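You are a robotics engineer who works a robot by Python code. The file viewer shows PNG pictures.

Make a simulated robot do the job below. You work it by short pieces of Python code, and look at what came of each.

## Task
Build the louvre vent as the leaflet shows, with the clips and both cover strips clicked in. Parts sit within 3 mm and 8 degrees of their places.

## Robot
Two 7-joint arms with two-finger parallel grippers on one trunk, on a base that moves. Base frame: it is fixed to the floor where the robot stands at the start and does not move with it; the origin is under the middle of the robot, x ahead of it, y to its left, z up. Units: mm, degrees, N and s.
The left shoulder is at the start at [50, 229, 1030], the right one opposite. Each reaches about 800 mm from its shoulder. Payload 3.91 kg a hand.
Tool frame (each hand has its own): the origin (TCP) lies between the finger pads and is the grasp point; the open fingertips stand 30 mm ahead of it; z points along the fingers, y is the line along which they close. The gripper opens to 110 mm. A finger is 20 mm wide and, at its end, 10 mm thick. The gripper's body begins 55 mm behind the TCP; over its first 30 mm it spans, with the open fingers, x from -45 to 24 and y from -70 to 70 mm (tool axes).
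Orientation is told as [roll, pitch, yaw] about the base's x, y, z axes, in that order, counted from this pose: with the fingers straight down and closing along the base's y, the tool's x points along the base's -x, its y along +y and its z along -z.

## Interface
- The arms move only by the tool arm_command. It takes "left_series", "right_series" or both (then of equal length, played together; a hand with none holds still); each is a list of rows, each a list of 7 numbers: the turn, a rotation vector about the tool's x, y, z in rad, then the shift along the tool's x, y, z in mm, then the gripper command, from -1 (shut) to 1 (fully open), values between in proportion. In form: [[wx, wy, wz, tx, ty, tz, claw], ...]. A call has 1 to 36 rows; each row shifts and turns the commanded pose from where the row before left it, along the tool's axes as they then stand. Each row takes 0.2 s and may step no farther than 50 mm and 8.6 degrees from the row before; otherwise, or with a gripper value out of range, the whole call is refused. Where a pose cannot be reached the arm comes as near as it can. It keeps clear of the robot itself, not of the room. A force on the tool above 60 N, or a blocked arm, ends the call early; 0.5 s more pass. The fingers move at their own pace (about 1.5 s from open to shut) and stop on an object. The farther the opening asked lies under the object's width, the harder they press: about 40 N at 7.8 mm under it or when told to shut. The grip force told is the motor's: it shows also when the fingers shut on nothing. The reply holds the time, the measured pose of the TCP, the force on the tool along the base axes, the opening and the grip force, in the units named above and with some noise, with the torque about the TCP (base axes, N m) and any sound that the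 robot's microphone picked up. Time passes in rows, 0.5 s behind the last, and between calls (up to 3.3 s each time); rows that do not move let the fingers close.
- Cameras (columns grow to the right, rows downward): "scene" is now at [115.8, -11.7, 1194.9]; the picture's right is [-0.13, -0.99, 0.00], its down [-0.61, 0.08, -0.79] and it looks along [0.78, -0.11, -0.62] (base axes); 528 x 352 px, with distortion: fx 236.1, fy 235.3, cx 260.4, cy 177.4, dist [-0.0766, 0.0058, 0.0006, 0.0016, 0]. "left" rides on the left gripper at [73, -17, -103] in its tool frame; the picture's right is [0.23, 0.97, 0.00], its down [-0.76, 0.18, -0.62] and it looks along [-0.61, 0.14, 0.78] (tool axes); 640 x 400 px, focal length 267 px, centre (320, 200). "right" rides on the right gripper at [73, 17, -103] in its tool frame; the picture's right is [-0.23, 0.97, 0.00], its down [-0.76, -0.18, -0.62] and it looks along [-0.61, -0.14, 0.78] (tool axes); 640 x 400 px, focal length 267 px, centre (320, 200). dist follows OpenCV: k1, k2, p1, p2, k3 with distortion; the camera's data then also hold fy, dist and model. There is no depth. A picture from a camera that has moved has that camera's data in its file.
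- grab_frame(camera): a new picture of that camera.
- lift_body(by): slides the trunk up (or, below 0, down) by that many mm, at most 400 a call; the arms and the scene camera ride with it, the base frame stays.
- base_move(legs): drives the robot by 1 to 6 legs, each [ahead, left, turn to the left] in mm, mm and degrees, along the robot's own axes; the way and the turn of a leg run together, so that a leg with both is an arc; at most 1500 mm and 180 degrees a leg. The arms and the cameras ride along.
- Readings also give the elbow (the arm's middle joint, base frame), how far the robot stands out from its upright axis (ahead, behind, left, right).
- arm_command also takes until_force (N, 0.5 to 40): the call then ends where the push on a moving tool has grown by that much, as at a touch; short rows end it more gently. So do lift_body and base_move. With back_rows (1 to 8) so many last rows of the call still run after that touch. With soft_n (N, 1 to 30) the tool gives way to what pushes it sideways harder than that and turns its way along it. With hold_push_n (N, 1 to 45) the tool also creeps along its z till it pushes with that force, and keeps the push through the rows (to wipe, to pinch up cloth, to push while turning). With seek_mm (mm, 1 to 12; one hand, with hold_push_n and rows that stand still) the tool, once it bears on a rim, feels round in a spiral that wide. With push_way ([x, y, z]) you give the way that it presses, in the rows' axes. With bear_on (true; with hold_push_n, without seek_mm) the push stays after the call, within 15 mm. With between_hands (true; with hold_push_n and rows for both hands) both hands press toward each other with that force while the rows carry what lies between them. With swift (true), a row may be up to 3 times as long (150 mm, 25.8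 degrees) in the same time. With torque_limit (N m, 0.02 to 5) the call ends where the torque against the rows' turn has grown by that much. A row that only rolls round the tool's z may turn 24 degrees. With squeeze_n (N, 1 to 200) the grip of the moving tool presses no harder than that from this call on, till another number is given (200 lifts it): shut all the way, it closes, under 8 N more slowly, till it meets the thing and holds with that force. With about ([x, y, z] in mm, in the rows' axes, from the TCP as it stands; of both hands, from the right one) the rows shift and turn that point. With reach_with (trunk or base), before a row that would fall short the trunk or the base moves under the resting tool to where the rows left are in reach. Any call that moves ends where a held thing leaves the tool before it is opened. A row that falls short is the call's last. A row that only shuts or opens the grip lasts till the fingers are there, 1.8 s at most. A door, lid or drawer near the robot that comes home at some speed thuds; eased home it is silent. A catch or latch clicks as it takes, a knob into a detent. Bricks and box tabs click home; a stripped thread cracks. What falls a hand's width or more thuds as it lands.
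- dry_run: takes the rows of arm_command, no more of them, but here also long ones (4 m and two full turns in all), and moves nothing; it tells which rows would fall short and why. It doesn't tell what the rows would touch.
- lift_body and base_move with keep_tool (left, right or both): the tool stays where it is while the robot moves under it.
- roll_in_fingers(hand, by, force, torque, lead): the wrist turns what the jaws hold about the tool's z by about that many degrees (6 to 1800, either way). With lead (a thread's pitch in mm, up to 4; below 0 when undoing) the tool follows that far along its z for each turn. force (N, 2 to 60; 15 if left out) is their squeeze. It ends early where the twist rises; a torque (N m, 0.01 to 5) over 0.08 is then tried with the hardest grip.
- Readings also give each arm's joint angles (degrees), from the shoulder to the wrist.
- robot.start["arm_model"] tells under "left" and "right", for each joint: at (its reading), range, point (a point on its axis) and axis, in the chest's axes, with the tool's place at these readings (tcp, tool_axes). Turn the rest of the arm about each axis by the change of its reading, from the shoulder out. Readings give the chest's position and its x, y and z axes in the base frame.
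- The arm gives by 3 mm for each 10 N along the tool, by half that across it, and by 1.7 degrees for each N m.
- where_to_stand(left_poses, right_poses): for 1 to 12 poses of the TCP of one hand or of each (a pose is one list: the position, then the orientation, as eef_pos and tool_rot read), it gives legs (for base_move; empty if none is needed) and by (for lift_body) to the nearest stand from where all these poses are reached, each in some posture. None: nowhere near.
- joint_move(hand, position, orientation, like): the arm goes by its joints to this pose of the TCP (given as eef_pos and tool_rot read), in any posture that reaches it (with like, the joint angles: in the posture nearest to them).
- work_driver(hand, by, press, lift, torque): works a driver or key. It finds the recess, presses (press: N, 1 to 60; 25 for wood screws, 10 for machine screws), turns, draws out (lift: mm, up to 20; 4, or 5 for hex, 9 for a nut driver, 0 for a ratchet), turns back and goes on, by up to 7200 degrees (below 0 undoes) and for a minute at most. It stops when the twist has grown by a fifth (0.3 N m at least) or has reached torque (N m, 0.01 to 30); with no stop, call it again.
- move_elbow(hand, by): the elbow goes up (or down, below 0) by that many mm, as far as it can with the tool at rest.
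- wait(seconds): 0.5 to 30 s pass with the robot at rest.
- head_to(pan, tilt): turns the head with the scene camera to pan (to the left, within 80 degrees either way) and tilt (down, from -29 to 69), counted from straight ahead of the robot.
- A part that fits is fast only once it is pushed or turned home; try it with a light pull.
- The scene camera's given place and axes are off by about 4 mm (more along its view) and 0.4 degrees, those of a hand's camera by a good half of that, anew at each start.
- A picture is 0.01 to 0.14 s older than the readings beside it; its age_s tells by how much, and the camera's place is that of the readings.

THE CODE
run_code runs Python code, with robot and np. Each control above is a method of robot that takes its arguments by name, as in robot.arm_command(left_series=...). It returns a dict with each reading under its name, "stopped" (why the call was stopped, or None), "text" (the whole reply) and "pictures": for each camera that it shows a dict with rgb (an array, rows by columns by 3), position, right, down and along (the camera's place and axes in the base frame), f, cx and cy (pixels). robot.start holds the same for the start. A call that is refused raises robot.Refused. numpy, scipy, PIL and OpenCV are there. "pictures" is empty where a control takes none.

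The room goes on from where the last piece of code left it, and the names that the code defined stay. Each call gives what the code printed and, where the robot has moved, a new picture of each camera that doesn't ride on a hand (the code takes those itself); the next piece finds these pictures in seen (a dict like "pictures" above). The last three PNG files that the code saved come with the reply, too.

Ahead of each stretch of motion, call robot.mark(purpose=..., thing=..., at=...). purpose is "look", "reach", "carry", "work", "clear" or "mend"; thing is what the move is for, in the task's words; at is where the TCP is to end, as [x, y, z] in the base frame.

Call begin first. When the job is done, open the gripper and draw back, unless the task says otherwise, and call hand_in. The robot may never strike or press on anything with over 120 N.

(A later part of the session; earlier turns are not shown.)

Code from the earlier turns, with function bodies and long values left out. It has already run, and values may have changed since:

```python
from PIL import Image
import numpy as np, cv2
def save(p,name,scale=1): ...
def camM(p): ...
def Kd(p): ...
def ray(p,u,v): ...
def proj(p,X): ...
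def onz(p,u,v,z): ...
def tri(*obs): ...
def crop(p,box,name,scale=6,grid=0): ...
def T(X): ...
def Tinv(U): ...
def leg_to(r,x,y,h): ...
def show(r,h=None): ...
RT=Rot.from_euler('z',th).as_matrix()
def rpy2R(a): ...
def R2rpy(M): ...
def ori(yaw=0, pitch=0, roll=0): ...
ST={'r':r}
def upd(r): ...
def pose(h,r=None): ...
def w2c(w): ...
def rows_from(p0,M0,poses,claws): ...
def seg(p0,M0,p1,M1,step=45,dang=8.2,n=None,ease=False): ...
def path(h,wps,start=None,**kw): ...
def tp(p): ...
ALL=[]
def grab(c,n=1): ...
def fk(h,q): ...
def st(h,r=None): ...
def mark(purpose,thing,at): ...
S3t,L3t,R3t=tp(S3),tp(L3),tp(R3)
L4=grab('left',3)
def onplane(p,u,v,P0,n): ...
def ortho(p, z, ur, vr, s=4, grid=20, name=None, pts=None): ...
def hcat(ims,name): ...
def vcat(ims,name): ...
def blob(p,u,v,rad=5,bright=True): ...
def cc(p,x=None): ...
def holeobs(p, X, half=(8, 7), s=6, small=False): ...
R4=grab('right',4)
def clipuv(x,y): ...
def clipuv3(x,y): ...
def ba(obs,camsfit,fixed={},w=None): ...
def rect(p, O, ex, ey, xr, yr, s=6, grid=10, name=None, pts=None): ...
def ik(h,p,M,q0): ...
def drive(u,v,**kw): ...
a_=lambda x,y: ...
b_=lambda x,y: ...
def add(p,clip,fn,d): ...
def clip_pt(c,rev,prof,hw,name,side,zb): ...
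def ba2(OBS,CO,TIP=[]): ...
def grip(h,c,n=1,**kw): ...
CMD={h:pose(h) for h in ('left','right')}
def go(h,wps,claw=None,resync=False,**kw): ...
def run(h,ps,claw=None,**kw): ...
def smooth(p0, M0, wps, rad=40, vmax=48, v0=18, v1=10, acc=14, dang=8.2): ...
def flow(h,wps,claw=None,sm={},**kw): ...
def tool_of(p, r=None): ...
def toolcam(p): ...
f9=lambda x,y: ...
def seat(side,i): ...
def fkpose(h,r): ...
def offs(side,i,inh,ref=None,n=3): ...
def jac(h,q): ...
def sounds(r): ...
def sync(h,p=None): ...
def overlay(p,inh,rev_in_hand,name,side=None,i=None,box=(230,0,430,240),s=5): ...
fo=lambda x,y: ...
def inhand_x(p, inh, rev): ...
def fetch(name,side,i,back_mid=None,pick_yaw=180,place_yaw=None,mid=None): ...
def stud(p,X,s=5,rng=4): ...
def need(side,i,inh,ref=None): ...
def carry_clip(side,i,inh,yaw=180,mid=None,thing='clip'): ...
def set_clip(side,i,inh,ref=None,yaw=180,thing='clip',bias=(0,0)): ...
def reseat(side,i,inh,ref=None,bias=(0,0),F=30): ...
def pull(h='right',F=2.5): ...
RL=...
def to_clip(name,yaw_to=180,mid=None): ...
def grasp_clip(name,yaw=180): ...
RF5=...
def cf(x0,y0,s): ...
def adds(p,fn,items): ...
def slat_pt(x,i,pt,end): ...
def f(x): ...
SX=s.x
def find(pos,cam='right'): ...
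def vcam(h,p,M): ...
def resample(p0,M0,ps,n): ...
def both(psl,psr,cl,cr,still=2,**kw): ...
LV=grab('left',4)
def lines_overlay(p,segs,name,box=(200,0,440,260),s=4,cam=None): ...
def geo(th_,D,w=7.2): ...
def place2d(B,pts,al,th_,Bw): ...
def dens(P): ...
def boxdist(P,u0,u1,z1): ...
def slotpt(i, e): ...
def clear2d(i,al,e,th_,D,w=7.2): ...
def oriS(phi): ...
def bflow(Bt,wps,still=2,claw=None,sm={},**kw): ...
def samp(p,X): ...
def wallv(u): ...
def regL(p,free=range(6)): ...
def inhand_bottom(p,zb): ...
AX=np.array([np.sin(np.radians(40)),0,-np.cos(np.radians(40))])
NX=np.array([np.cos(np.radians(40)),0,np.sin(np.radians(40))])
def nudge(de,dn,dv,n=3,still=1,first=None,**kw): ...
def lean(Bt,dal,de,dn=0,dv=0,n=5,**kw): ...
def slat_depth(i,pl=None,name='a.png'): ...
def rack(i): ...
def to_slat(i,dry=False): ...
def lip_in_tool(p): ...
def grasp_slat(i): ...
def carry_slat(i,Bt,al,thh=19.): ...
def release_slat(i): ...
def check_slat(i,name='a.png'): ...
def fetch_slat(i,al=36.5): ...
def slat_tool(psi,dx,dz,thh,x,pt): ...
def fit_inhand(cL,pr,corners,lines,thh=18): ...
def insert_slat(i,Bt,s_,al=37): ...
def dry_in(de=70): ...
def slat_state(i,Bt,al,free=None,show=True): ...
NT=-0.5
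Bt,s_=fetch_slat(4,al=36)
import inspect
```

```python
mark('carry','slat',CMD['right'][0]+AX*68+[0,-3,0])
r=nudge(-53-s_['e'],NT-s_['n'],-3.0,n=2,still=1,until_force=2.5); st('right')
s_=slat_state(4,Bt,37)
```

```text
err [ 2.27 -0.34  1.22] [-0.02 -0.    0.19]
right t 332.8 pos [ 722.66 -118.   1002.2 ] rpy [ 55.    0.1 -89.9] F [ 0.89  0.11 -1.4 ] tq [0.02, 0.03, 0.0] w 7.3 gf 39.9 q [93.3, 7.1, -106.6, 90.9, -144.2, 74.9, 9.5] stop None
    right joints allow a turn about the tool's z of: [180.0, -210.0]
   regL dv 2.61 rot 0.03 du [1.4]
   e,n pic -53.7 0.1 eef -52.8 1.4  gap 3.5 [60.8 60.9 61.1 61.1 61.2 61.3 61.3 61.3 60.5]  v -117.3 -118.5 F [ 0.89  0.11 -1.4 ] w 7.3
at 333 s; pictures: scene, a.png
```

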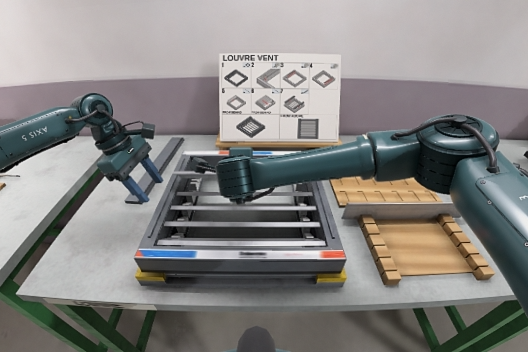

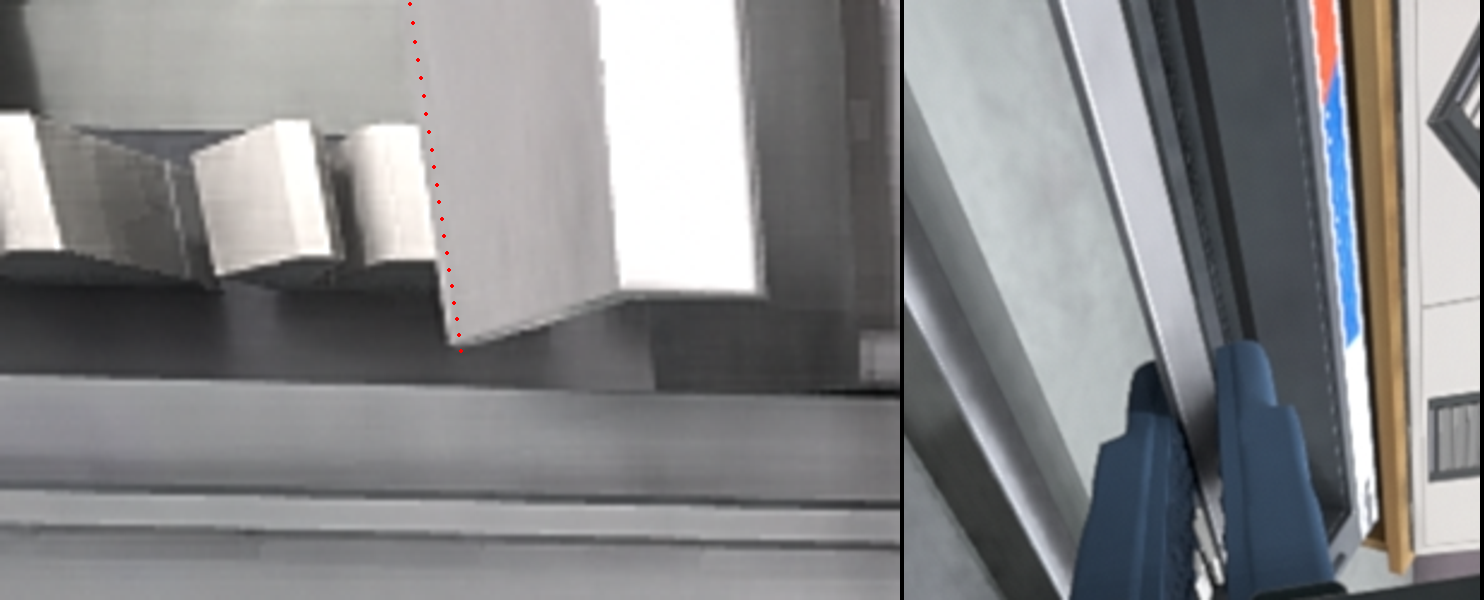

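```python
ok=insert_slat(4,Bt,s_,37); print(ok)
```

```text
err [2.65 0.7  1.11] [-0.02 -0.    0.19]
   regL dv 2.55 rot 0.0 du [1.4]
   e,n pic -49.1 -0.3 eef -49.2 0.4  gap 1.7 [62.  62.1 62.8 62.9 63.  63.1 63.1 63.2 62.4]  v -116.2 -116.3 F [ 1.3   0.39 -0.9 ] w 7.3
   err [ 2.41 -0.42 -0.27] [-0.02 -0.1  -0.01]
   regL dv 2.57 rot 0.0 du [1.3]
   e,n pic -12.2 -2.6 eef -12.1 -1.1  gap 3.8 [60.5 60.5 60.5 60.7 60.7 60.8 61.4 61.  61.8]  v -116.9 -117.6 F [ 0.42  0.59 -1.7 ] w 7.3
   err [ 1.97 -0.96 -0.01] [-0.02  0.3  -0.01]
right t 337.7 pos [ 760.48 -116.96  954.5 ] rpy [ 54.7   0.1 -90.1] F [-2.73  0.97 -1.8 ] tq [0.0, 0.22, -0.04] w 7.3 gf 39.8 q [87.8, 4.1, -109.0, 78.6, -147.4, 66.6, 7.8] stop None
    right joints allow a turn about the tool's z of: [180.0, -200.0]
   regL dv 2.54 rot 0.0 du [1.3]
   e,n pic 7.7 -1.8 eef 8.1 -0.7  gap 4.0 [60.4 60.4 60.5 60.5 60.5 60.6 60.6 60.7 60.7]  v -117.7 -117.6 F [-2.73  0.97 -1.8 ] w 7.3
   err [ 2.17 -1.43  2.06] [-0.02 -0.1  -0.11]
right t 340.0 pos [ 724.35 -117.43  981.4 ] rpy [ 55.1   0.1 -90.2] F [0.17 0.47 0.3 ] tq [0.01, -0.03, 0.0] w 13.2 gf 0.0 q [90.7, 6.6, -107.6, 89.2, -146.6, 73.8, 10.4] stop None
    right joints allow a turn about the tool's z of: [180.0, -210.0]
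   regL dv 2.54 rot -0.01 du [1.3]
True
at 340 s; pictures: scene, b.png, a.png
```

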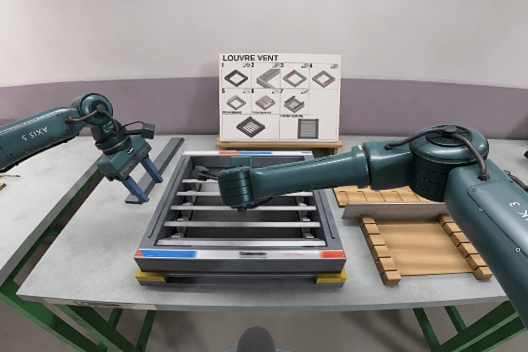

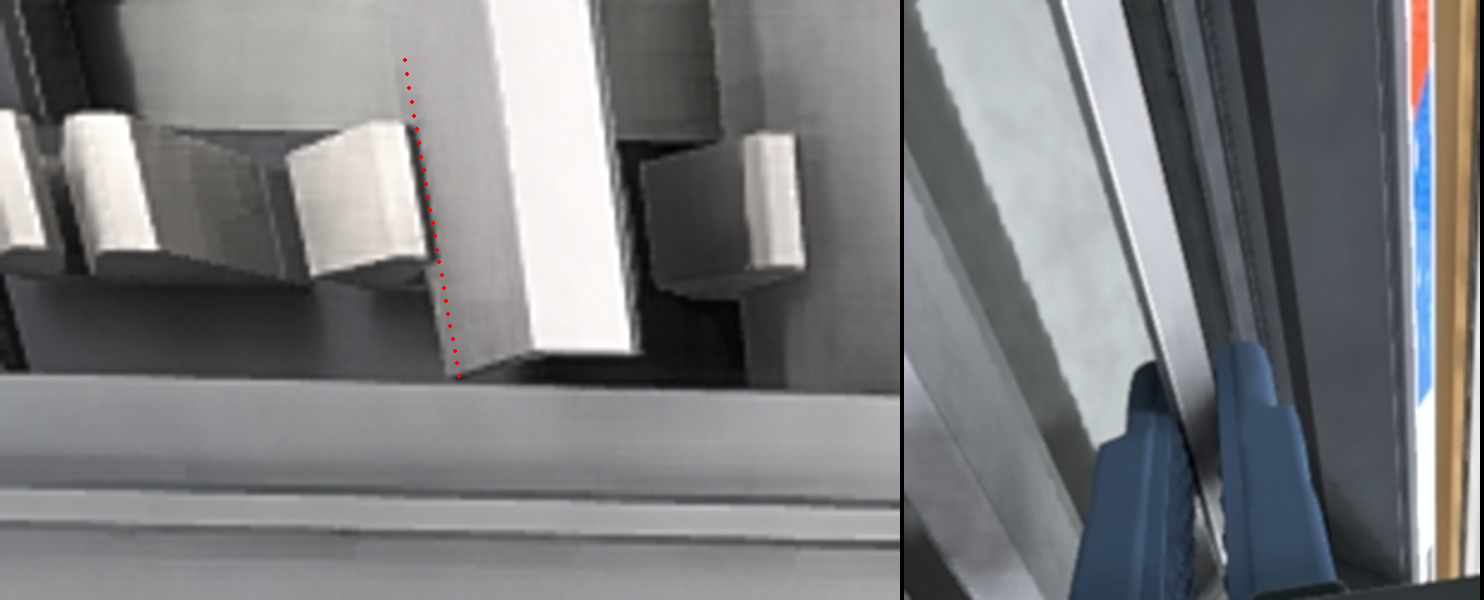

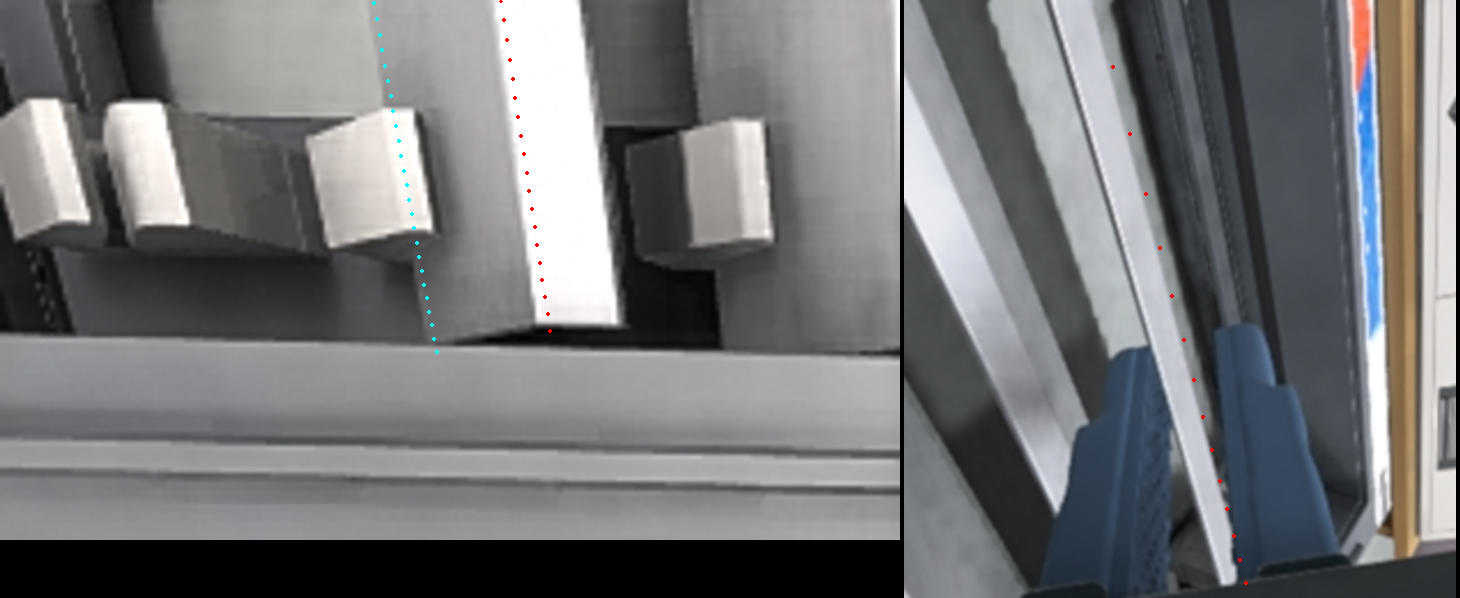

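```python
pl=grab('left',3); pr=grab('right',3); ps_=grab('scene',3)
L=[]
for i in range(5):
    k=np.array([569.9+52*i,0,936.2]); L.append((k+[.4,60,0],k+[-.4,-290,0],'red'))
c=regL(pl,free=[5])
lines_overlay(pl,L,None,box=(0,0,640,200),s=2.4,cam=c).save('a.png')
lines_overlay(pr,L,None,box=(0,0,640,400),s=2.2).save('b.png')
lines_overlay(ps_,L,None,box=(120,130,360,290),s=6).save('c.png')
```

```text
regL dv 2.54 rot -0.01 du [1.3]
at 340 s; pictures: a.png, b.png, c.png
```

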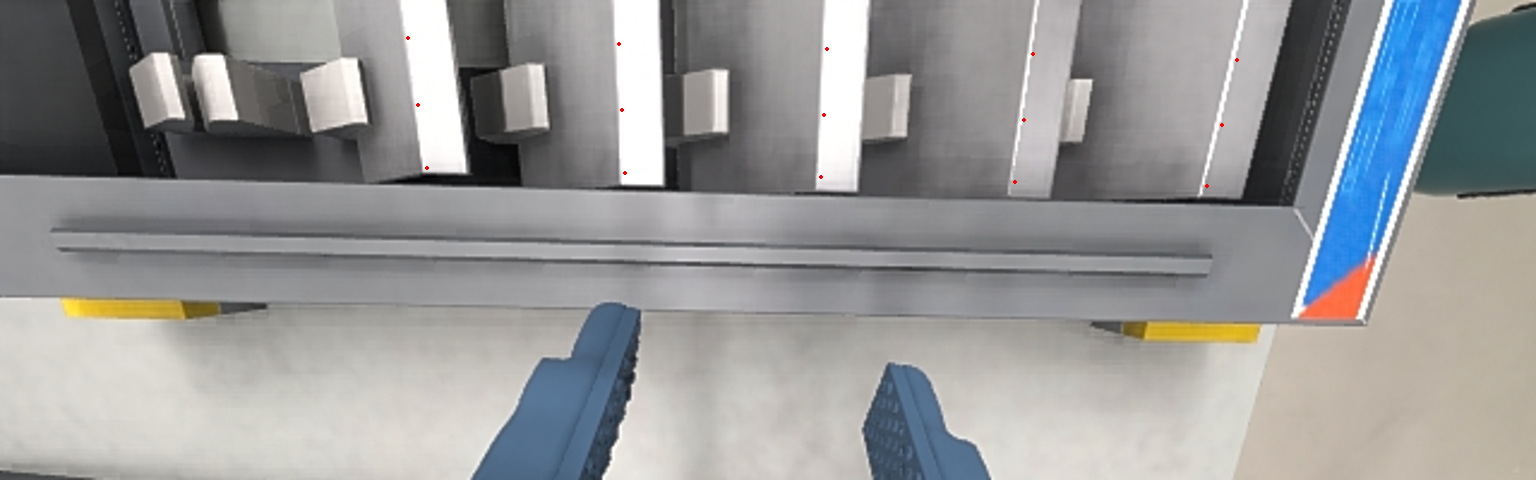

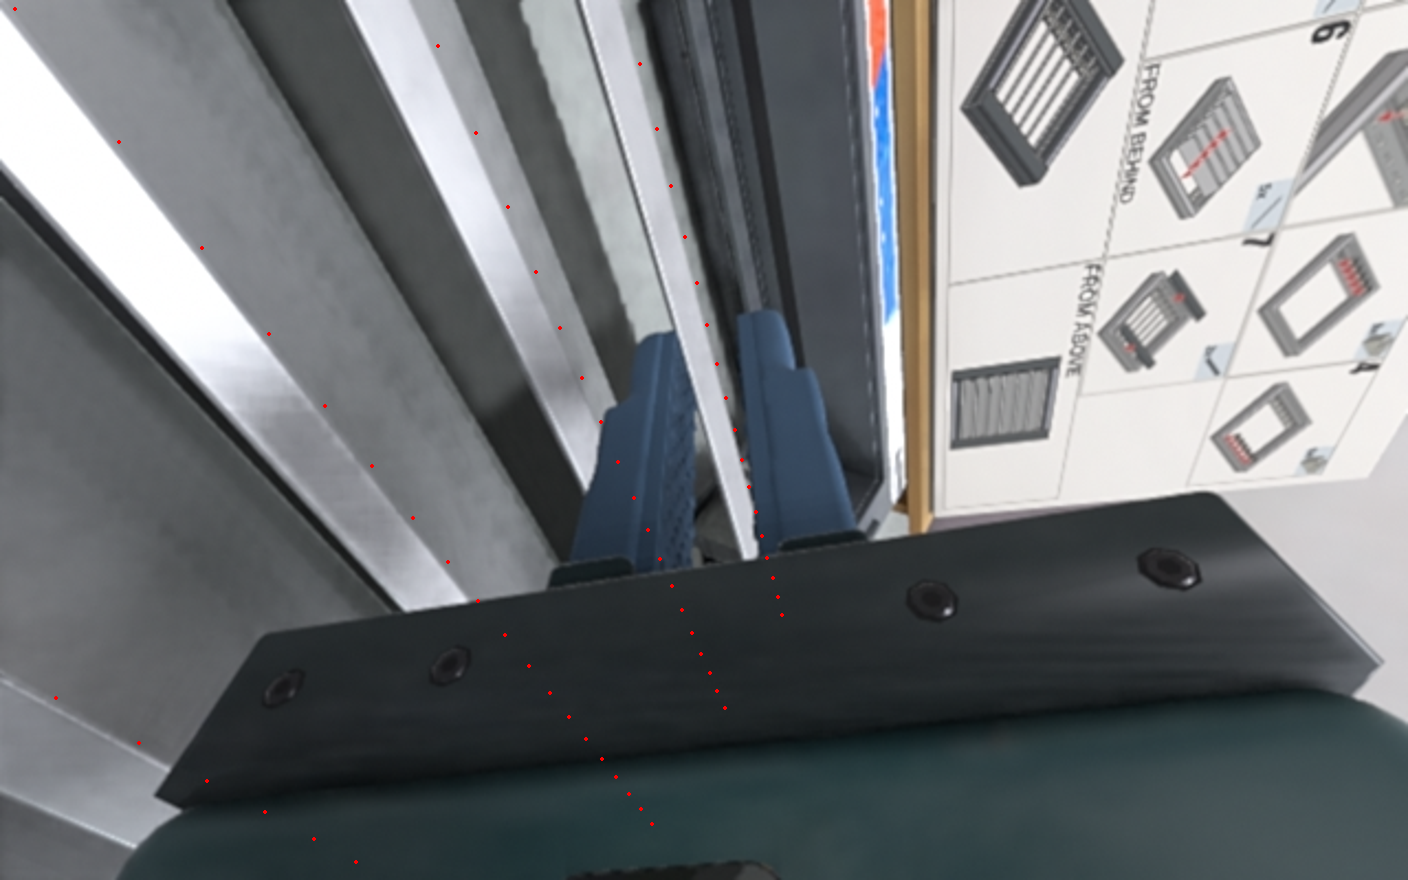

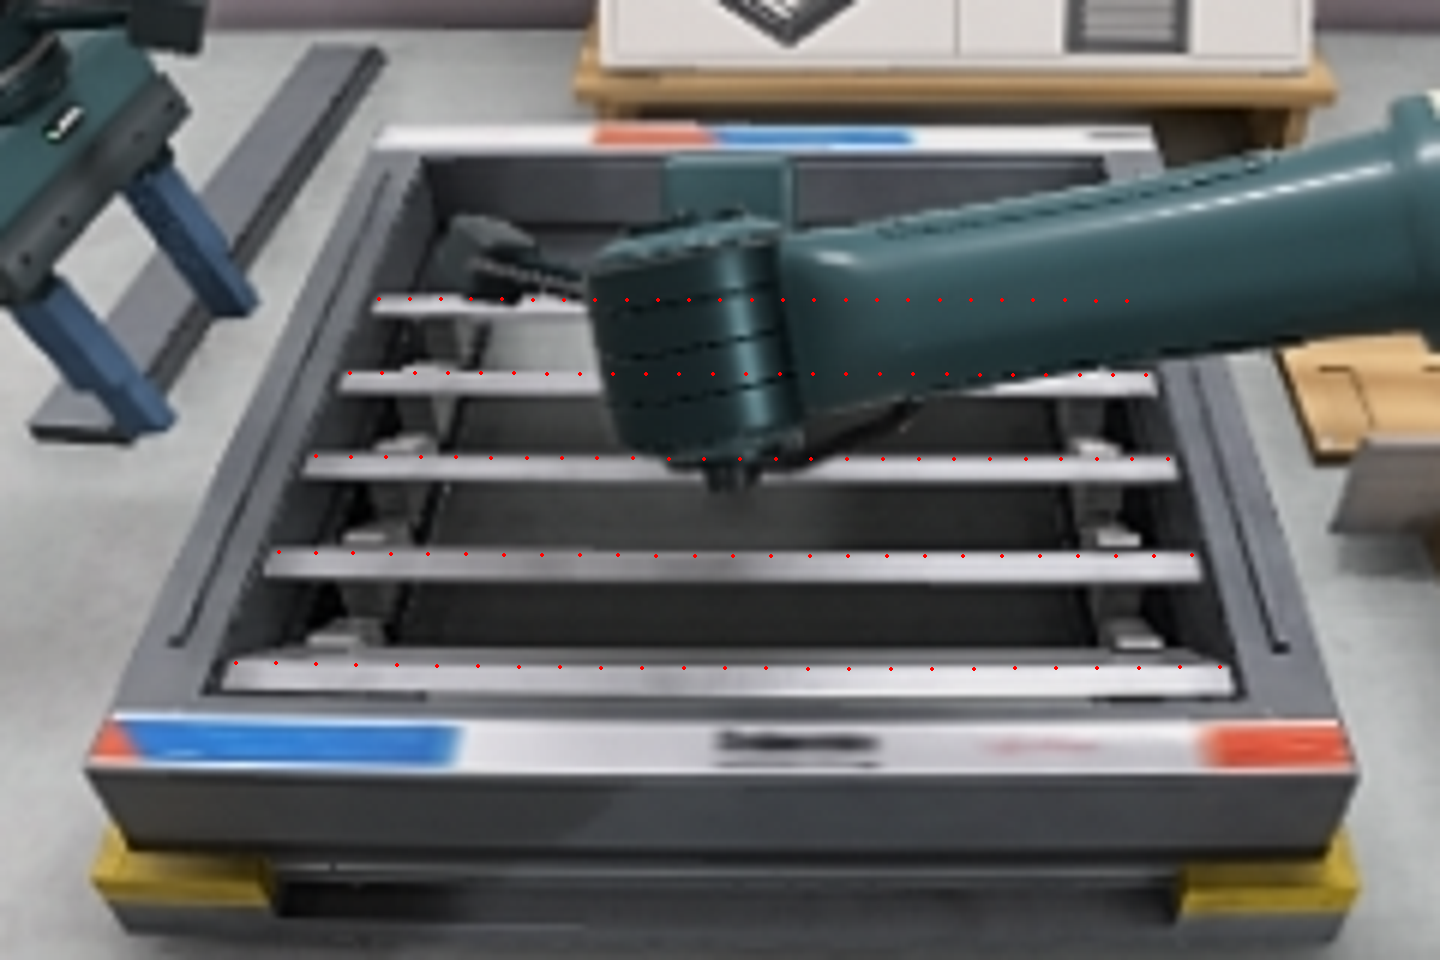

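```python
Bt,s_=fetch_slat(5,al=36)
print(Bt, None if s_ is None else {k:s_[k] for k in ('e','n','gap')})
try: dry_in()
except Exception as e: print(e)
```

```text
err [ 0.27 -0.8  -1.57] [-0.17  0.1  -0.11]
right t 343.1 pos [ 689.82 -560.94  931.2 ] rpy [ 19.5  -0.1 -90.3] F [ 0.53 -0.29  0.3 ] tq [0.0, 0.03, -0.01] w 22.5 gf 0.0 q [93.4, 64.4, -107.4, 87.6, -96.8, 58.0, -63.7] stop None
    right joints allow a turn about the tool's z of: [230.0, -100.0]
   grasp corr [ 0.    0.67 -0.13] lip -2.099999999999999 [ 0.08 -0.67  0.13]
right t 343.9 pos [ 690.33 -561.01  931.7 ] rpy [ 19.6  -0.1 -90.3] F [0.83 0.24 1.  ] tq [0.03, -0.03, 0.01] w 7.4 gf 40.1 q [93.4, 64.5, -107.4, 87.6, -96.9, 57.9, -63.6] stop None
    right joints allow a turn about the tool's z of: [230.0, -100.0]
   Bt [  0.42 -15.97  71.06]
   err [-3.33  2.12  0.51] [0.18 0.3  0.09]
right t 348.0 pos [ 767.28 -113.64 1007.6 ] rpy [ 54.7   0.3 -90. ] F [ 0.07  0.5  -2.3 ] tq [0.0, 0.03, 0.01] w 7.4 gf 40.3 q [93.5, 4.7, -106.3, 79.5, -141.1, 67.7, 3.5] stop None
    right joints allow a turn about the tool's z of: [190.0, -200.0]
   bottom y [-13.6 -13.6 -13.7 -13.5 -13.4]
   regL dv 2.54 rot 0.0 du []
   e,n pic -61.5 0.6 eef -62.8 2.1  gap 5.1 [55.8 55.4 54.3 66.  66.7 67.4 59.3]  v -114.0 -113.0 F [ 0.07  0.5  -2.3 ] w 7.4
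[  0.42 -12.6   71.06] {'e': np.float64(-62.142431297462565), 'n': np.float64(1.3792808684101747), 'gap': np.float64(5.145688265515481)}
at 348 s; pictures: scene, a.png
```

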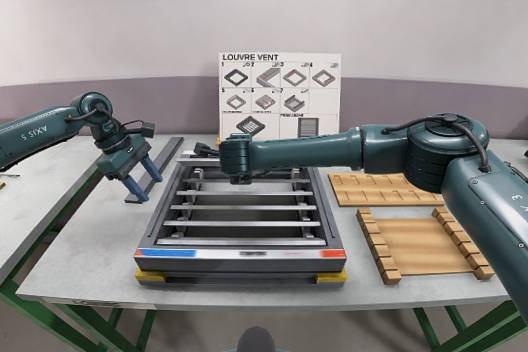

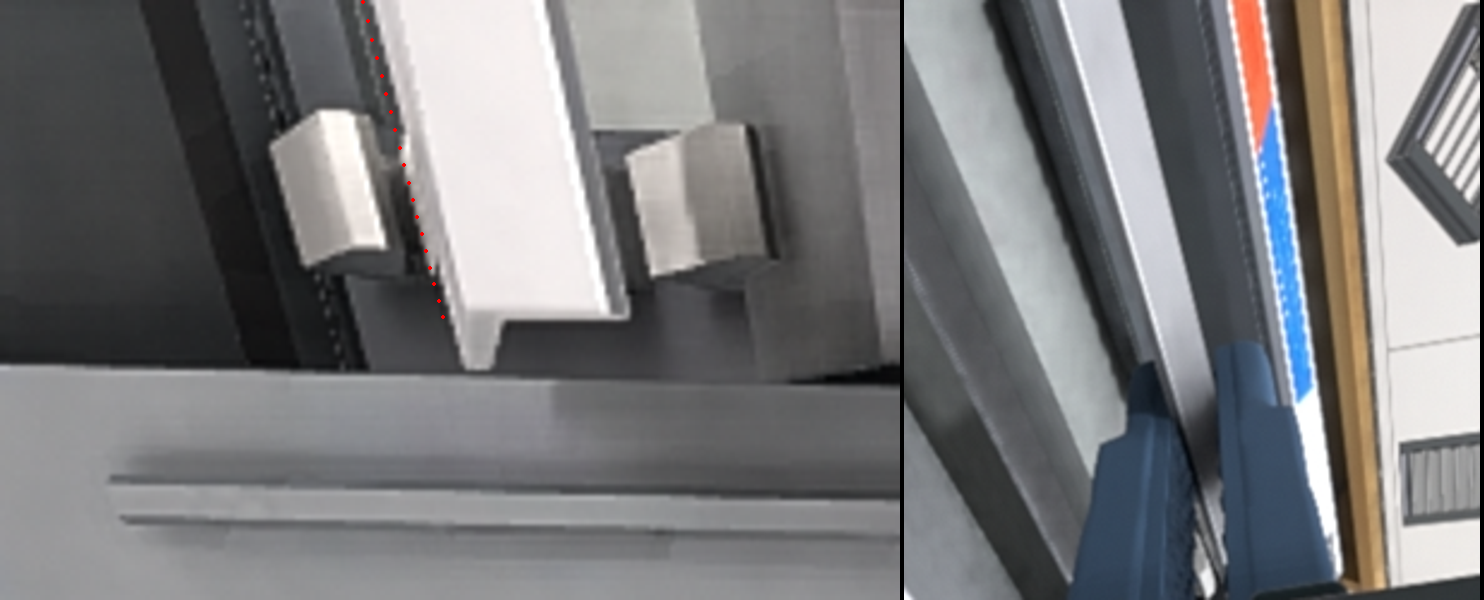

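```python
def gap6(s_,al=37,show=True):
    pl=s_['pl']; c=regL(pl,free=[]); B=s_['B']
    a=np.radians(al); up=np.array([-np.sin(a),0,np.cos(a)])
    u0=int(np.clip(int(proj(c,[B[0],50,B[2]])[0][0]),90,550))
    return c,u0
c,u0=gap6(s_); print(u0,s_['B'])
B=s_['B']; a=np.radians(37); up=np.array([-np.sin(a),0,np.cos(a)])
f=cf(u0-90,0,5)
print(SX)
```

```text
regL dv 2.54 rot 0.0 du []
90 [ 817.81 -113.5   955.29]
[ 614.16   34.1   859.26 -559.87  355.84   -0.2    -1.05   62.71   -8.76
    7.09    0.19    0.02   -0.06   -0.06    0.01    0.15    0.54   -0.35
   -0.14    0.03    0.05    0.01    0.18    0.22    0.13   -0.04   -0.02
   -0.08   -0.5     0.      0.14   -0.06   -0.05    0.08    0.19    0.53
   -0.07   -0.05    0.04    0.04]
at 348 s; pictures: none, as the robot has not moved
```

```python
def gap6(s_,al=37):
    pl=s_['pl']; c=regL(pl,free=[]); B=s_['B']
    a=np.radians(al); up=np.array([-np.sin(a),0,np.cos(a)]); nb=np.array([np.cos(a),0,np.sin(a)])
    out=[]
    # lip: from bend to tip
    K=B+up*62.7; lipd=-8.76*nb+7.09*up
    for t in (.3,.5,.7):
        P0=K+lipd*t
        v=np.arange(56,69,.1)
        g=np.mean([samp(c,np.stack([np.full_like(v,P0[0]+d),v,np.full_like(v,P0[2])],1)) for d in (-.7,0,.7)],0)
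        gr=-np.gradient(g); out.append((round(v[gr.argmax()],1),round(gr.max()*10)))
    print(out,'wall',wallv(B[0]))
    return c,K,lipd
c,K,lipd=gap6(s_)
print('bottom',onz(c,*f(482,369),B[2]),'bend',onz(c,*f(470,310),K[2]),'tip',onz(c,*f(628,320),(K+lipd)[2]),K,K+lipd)
print('wall',onz(c,*f(482,373),941.5))
```

```text
regL dv 2.54 rot 0.0 du []
[(np.float64(63.8), 96), (np.float64(64.5), 350), (np.float64(64.5), 360)] wall 64.44568826551556
bottom [816.11  64.48 955.29] bend [ 778.45   63.9  1005.36] tip [ 765.95   64.4  1005.76] [ 780.08 -113.5  1005.36] [ 768.82 -113.5  1005.76]
wall [826.54  63.92 941.5 ]
at 348 s; pictures: none, as the robot has not moved
```

```python
_slat_state=slat_state
def slat_state(i,Bt,al,free=None,show=True):
    s=_slat_state(i,Bt,al,free,show)
    if i==5:
        c=regL(s['pl'],free=[]); B=s['B']; a=np.radians(al); up=np.array([-np.sin(a),0,np.cos(a)]); nb=np.array([np.cos(a),0,np.sin(a)])
        K=B+up*62.7; lipd=-8.76*nb+7.09*up; out=[]
        for t in (.4,.55,.7,.85):
            P0=K+lipd*t+[-1.5,0,0]; v=np.arange(57,68,.1)
            g=np.mean([samp(c,np.stack([np.full_like(v,P0[0]+d),v,np.full_like(v,P0[2])],1)) for d in (-.7,0,.7)],0)
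            gr=-np.gradient(g); out.append(v[gr.argmax()])
        s['gap']=wallv(K[0])-np.median(out); print('   lip gap %.1f'%s['gap'],np.round(out,1))
    return s
mark('carry','slat',CMD['right'][0]+AX*70)
r=nudge(-52-s_['e'],NT-s_['n'],-0.3,n=3,still=1,until_force=2.5); st('right')
s_=slat_state(5,Bt,37)
```

```text
err [-2.79  1.81  1.99] [0.18 0.3  0.09]
right t 349.0 pos [ 772.89 -114.25 1000.1 ] rpy [ 54.7   0.3 -90. ] F [-0.44  0.26 -1.3 ] tq [-0.01, 0.04, -0.01] w 7.4 gf 40.0 q [92.6, 4.2, -106.7, 77.9, -141.6, 66.6, 3.3] stop None
    right joints allow a turn about the tool's z of: [190.0, -200.0]
   regL dv 2.57 rot 0.0 du []
   e,n pic -52.9 2.3 eef -53.4 1.6  gap 6.0 [57.5 58.1 58.7 59.3 59.9 58. ]  v -113.5 -113.6 F [-0.44  0.26 -1.3 ] w 7.4
   regL dv 2.57 rot 0.0 du []
   lip gap 0.2 [64.3 64.3 64.3 64.3]
at 349 s; pictures: scene, a.png
```

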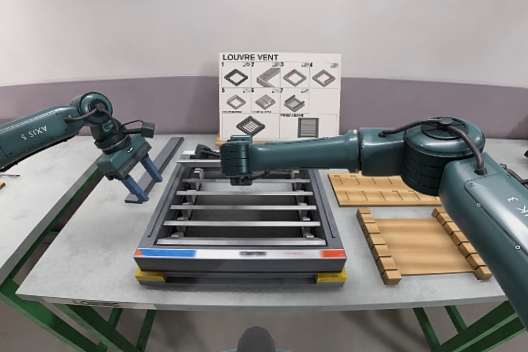

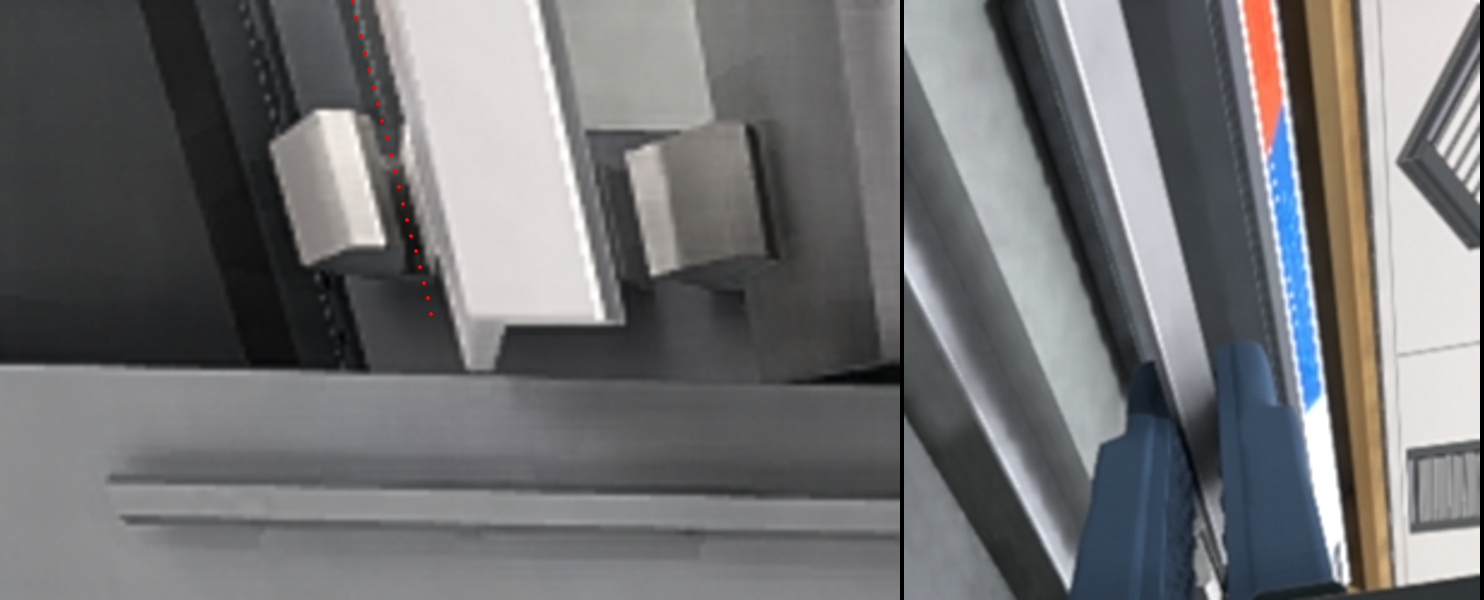

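```python
pl=s_['pl']; c=regL(pl,free=[])
s0=np.array([slotpt(5,0)[0],0,slotpt(5,0)[1]])
print(AX,NX,s0)
def en(X): return round((X-s0)@AX,1),round((X-s0)@NX,1),round(X[1],1)
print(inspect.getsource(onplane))
for nm,px,e in (('bottom far',(467,369),-53),('bottom near',(495,369),-53),('bottom mid',(481,369),-53),('bend',(465,317),-53-62.7)):
    o,d=ray(c,*f(*px)); t=((s0+AX*e-o)@AX)/(d@AX); print(nm,en(o+d*t))
L=[(s0+[0,35,0],s0+[0,60,0],'red'),(s0+AX*25+[0,35,0],s0+AX*25+[0,60,0],'cyan'),(s0-AX*53+[0,35,0],s0-AX*53+[0,64,0],'yellow')]
lines_overlay(pl,L,None,box=(30,0,150,90),s=11,cam=c).save('a.png')
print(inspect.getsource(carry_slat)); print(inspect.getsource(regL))
```

```text
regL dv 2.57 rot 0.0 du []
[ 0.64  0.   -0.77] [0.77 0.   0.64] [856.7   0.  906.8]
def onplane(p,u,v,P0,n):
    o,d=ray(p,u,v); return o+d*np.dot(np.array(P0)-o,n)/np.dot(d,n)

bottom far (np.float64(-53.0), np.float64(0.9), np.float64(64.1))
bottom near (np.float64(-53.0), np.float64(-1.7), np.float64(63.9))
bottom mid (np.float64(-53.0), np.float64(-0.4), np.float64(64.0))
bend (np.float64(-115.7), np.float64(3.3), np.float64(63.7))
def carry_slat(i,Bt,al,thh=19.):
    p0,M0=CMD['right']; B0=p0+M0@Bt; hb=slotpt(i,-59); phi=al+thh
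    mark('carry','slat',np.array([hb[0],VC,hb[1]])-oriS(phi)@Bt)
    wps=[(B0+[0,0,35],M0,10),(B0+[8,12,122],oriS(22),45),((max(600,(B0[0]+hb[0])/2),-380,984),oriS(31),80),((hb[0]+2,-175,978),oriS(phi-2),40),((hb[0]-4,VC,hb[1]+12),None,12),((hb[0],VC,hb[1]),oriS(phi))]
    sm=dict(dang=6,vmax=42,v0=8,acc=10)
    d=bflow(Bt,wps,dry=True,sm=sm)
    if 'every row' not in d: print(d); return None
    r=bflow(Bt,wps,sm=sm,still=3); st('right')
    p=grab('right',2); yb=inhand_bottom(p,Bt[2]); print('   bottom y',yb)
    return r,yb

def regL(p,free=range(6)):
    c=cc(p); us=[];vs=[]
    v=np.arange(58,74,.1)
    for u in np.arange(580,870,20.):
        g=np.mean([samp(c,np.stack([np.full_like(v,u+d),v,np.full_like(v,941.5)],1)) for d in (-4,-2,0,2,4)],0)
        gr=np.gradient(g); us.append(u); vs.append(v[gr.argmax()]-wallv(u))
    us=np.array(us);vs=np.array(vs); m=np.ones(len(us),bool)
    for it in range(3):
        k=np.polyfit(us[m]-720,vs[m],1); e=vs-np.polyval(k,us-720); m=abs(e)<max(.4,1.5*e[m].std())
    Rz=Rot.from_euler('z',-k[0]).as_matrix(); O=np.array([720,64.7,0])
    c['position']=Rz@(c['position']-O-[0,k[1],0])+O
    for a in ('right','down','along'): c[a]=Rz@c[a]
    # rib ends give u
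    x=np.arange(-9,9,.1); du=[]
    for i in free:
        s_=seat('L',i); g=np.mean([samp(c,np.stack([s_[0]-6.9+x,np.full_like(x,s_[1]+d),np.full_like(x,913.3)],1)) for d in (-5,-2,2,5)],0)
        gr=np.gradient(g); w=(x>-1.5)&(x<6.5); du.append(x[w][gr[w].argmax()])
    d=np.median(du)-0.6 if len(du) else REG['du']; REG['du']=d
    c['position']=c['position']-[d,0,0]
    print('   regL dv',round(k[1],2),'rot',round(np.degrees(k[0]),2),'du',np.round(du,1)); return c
at 349 s; pictures: a.png
```

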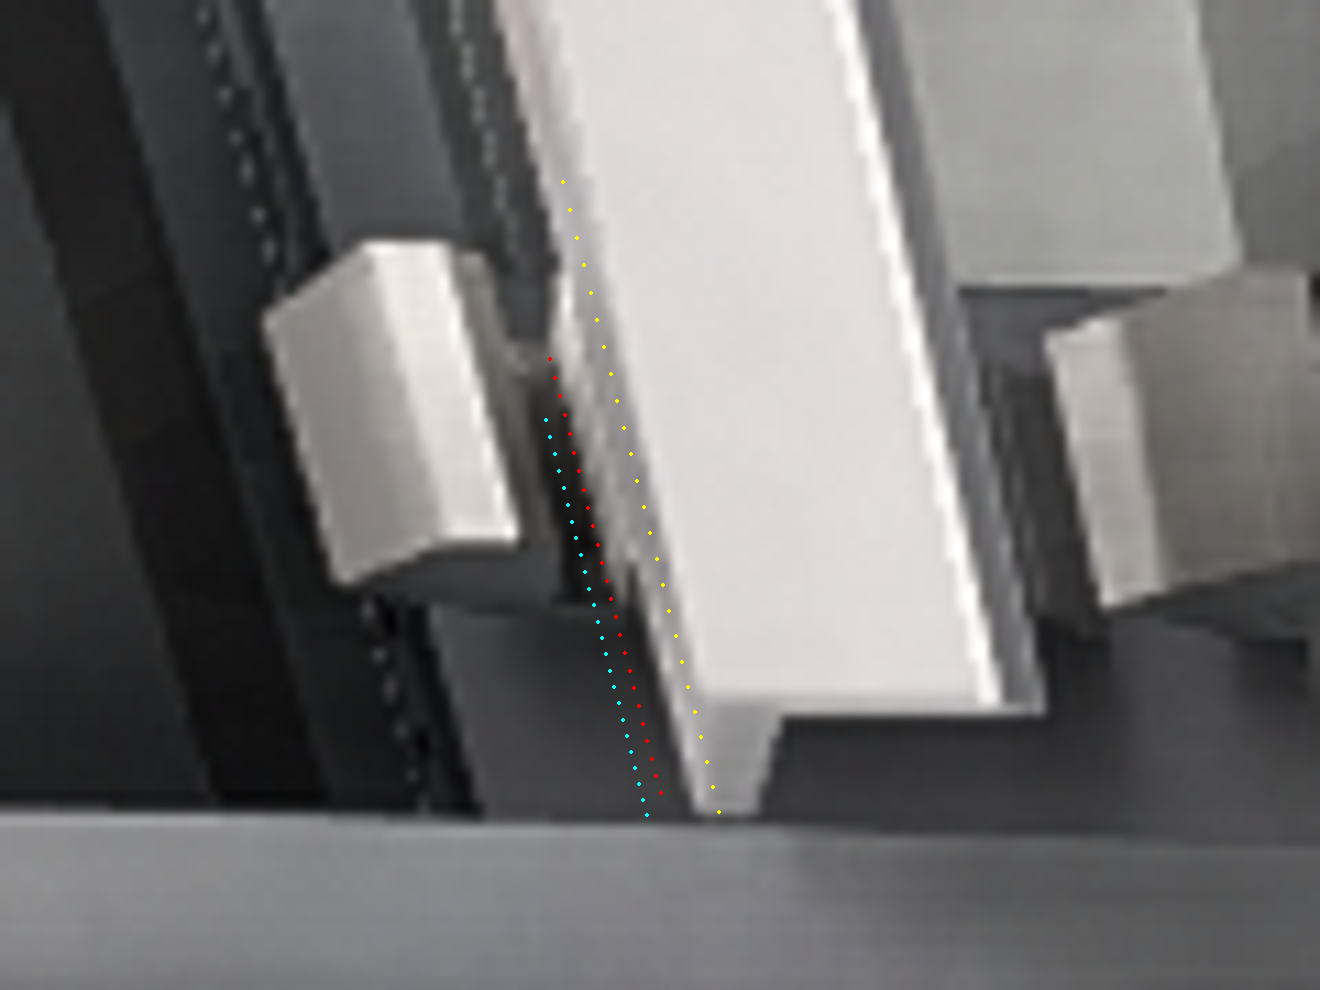

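```python
Bt[1]=-15.6
s_=slat_state(5,Bt,37)
ok=insert_slat(5,Bt,s_,37); print(ok)
```

```text
regL dv 2.57 rot 0.0 du []
   e,n pic -52.2 -0.6 eef -52.7 -1.3  gap -0.7 [64.4 64.7 65.1 65.4 66.1]  v -113.5 -113.6 F [-0.44  0.26 -1.3 ] w 7.4
   regL dv 2.57 rot 0.0 du []
   lip gap 0.5 [64.  64.  64.  63.9]
   err [-2.14  1.62  0.64] [0.18 0.3  0.09]
   regL dv 2.61 rot 0.02 du []
   e,n pic -49.3 -2.3 eef -48.8 -1.2  gap -0.8 [63.7 64.  64.4 64.7 65.2 65.5 65.8 66.1 66.6]  v -114.9 -114.8 F [-0.27  0.73 -1.5 ] w 7.4
   regL dv 2.61 rot 0.02 du []
   lip gap 1.4 [63.1 63.1 63.1 63.1]
   err [0.12 1.23 0.84] [0.18 0.3  0.09]
   regL dv 2.57 rot 0.0 du []
   e,n pic -12.0 -0.2 eef -11.5 1.8  gap 4.1 [58.4 58.8 59.4 59.9 60.3 60.7 61.1 61.5 62. ]  v -115.4 -115.2 F [ 0.27 -0.73 -0.8 ] w 7.4
   regL dv 2.57 rot 0.0 du []
   lip gap 1.8 [62.7 62.6 62.6 62.9]
   err [-0.97  2.07  0.51] [0.18 0.3  0.09]
right t 354.1 pos [ 812.85 -115.25  954.  ] rpy [ 54.7   0.3 -90. ] F [ 0.74  0.9  -1.7 ] tq [-0.0, 0.08, -0.04] w 7.4 gf 39.6 q [86.7, -0.1, -108.5, 63.3, -143.7, 57.8, 0.4] stop None
    right joints allow a turn about the tool's z of: [190.0, -190.0]
   regL dv 2.53 rot -0.0 du []
   e,n pic 7.6 -1.9 eef 8.3 -0.3  gap 3.4 [59.5 59.8 60.2 60.6 60.9 61.3 61.6 62.1 62.4]  v -114.5 -114.5 F [ 0.74  0.9  -1.7 ] w 7.4
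   regL dv 2.53 rot -0.0 du []
   lip gap 1.3 [63.1 63.1 63.1 63. ]
   err [-2.05  2.8   0.98] [ 0.18  0.3  -0.01]
right t 356.6 pos [ 775.45 -114.52  979.3 ] rpy [ 54.7   0.3 -90.1] F [ 0.26  0.12 -0.1 ] tq [-0.01, -0.03, -0.01] w 13.4 gf 0.0 q [90.2, 3.6, -107.4, 76.2, -143.8, 65.5, 4.2] stop None
    right joints allow a turn about the tool's z of: [180.0, -200.0]
   regL dv 2.52 rot -0.01 du []
True
at 357 s; pictures: scene, b.png, a.png
```

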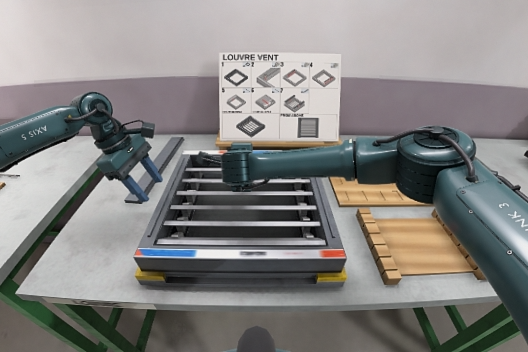

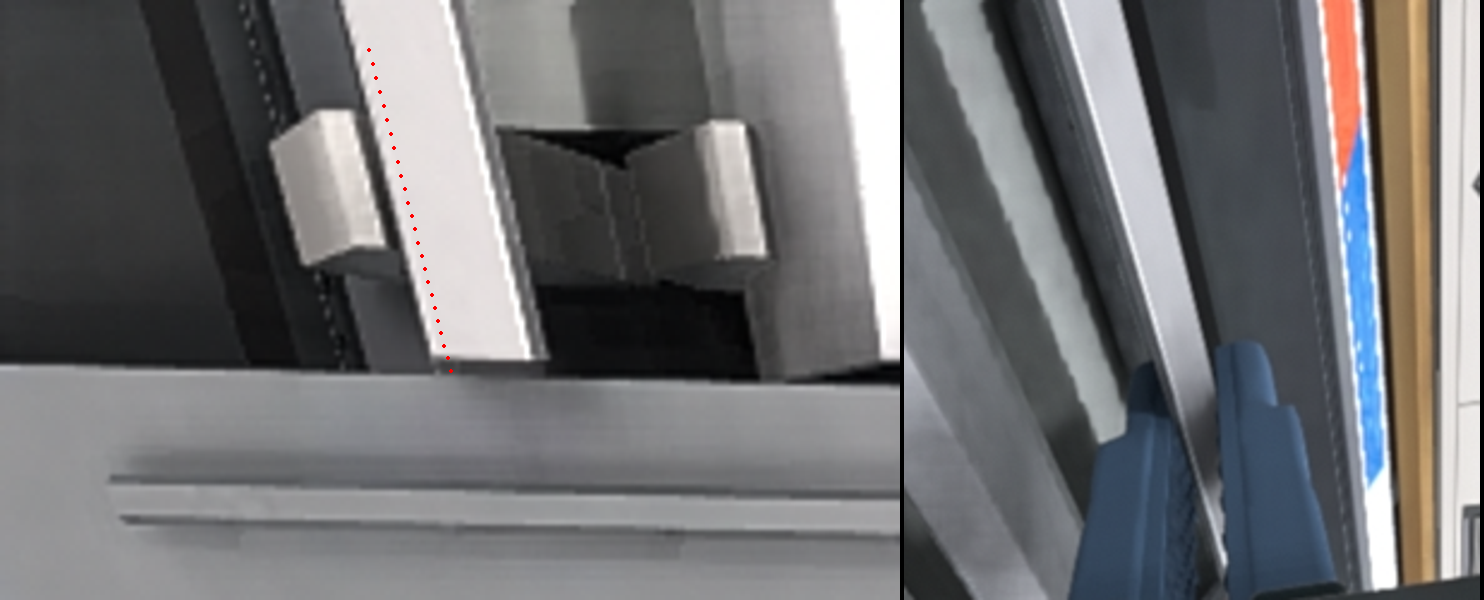

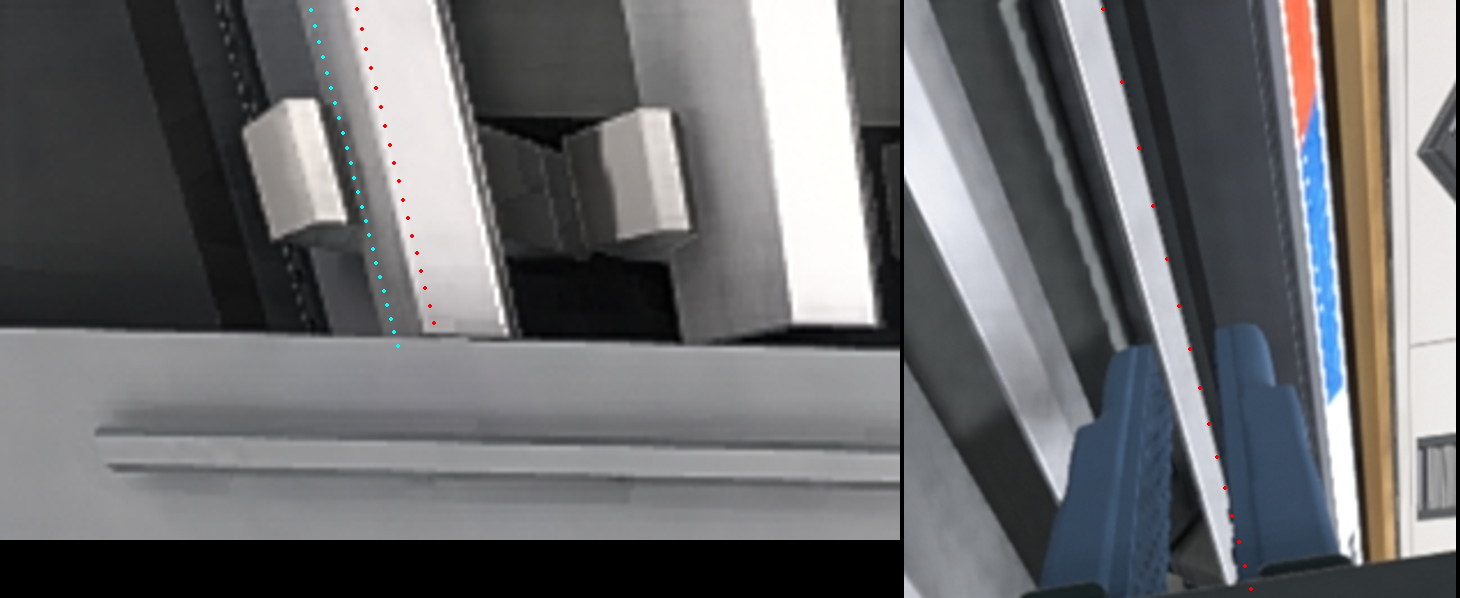

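```python
for nm in ['L3t','L4','LV','RF5','RL','R4','S3t','SS1']:
    p=globals()[nm]; print(nm,p['cam'],np.round(p['position']),np.round(p['along'],2),p['rgb'].shape)
im=lambda p,s=1:Image.fromarray(p['rgb']).resize((int(p['rgb'].shape[1]*s),int(p['rgb'].shape[0]*s)),Image.BICUBIC)
vcat([hcat([im(L3t,1.2),im(L4,1.2)],None),hcat([im(LV,1.2),im(grab('left',2),1.2)],None)],'a.png')
vcat([hcat([im(RF5,1.2),im(RL,1.2)],None),hcat([im(R4,1.2),im(S3t,1.36)],None)],'b.png')
print(len(ALL))
```

```text
L3t left [ 608. -142. 1394.] [ 0.61  0.14 -0.78] (400, 640, 3)
L4 left [ 795. -128. 1316.] [-0.44 -0.09 -0.89] (400, 640, 3)
LV left [ 693.   76. 1120.] [-0.01  0.35 -0.94] (400, 640, 3)
RF5 right [ 939. -713. 1000.] [-0.61  0.14 -0.78] (400, 640, 3)
RL right [ 908. -107. 1120.] [-0.6   0.14 -0.78] (400, 640, 3)
R4 right [ 436. -361. 1491.] [ 0.61 -0.14 -0.78] (400, 640, 3)
S3t scene [ 323. -198. 1344.] [ 0.79  0.   -0.61] (352, 528, 3)
SS1 scene [ 268. -151. 1343.] [ 0.79 -0.   -0.61] (352, 528, 3)
Traceback (most recent call last):
  File "code111", line 4, in <module>
    vcat([hcat([im(L3t,1.2),im(L4,1.2)],None),hcat([im(LV,1.2),im(grab('left',2),1.2)],None)],'a.png')
          ~~~~^^^^^^^^^^^^^^^^^^^^^^^^^^^^^^^
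  File "code14", line 26, in hcat
    o.save(name)
    ~~~~~~^^^^^^
ValueError: unknown file extension:
at 357 s; pictures: none, as the robot has not moved
```

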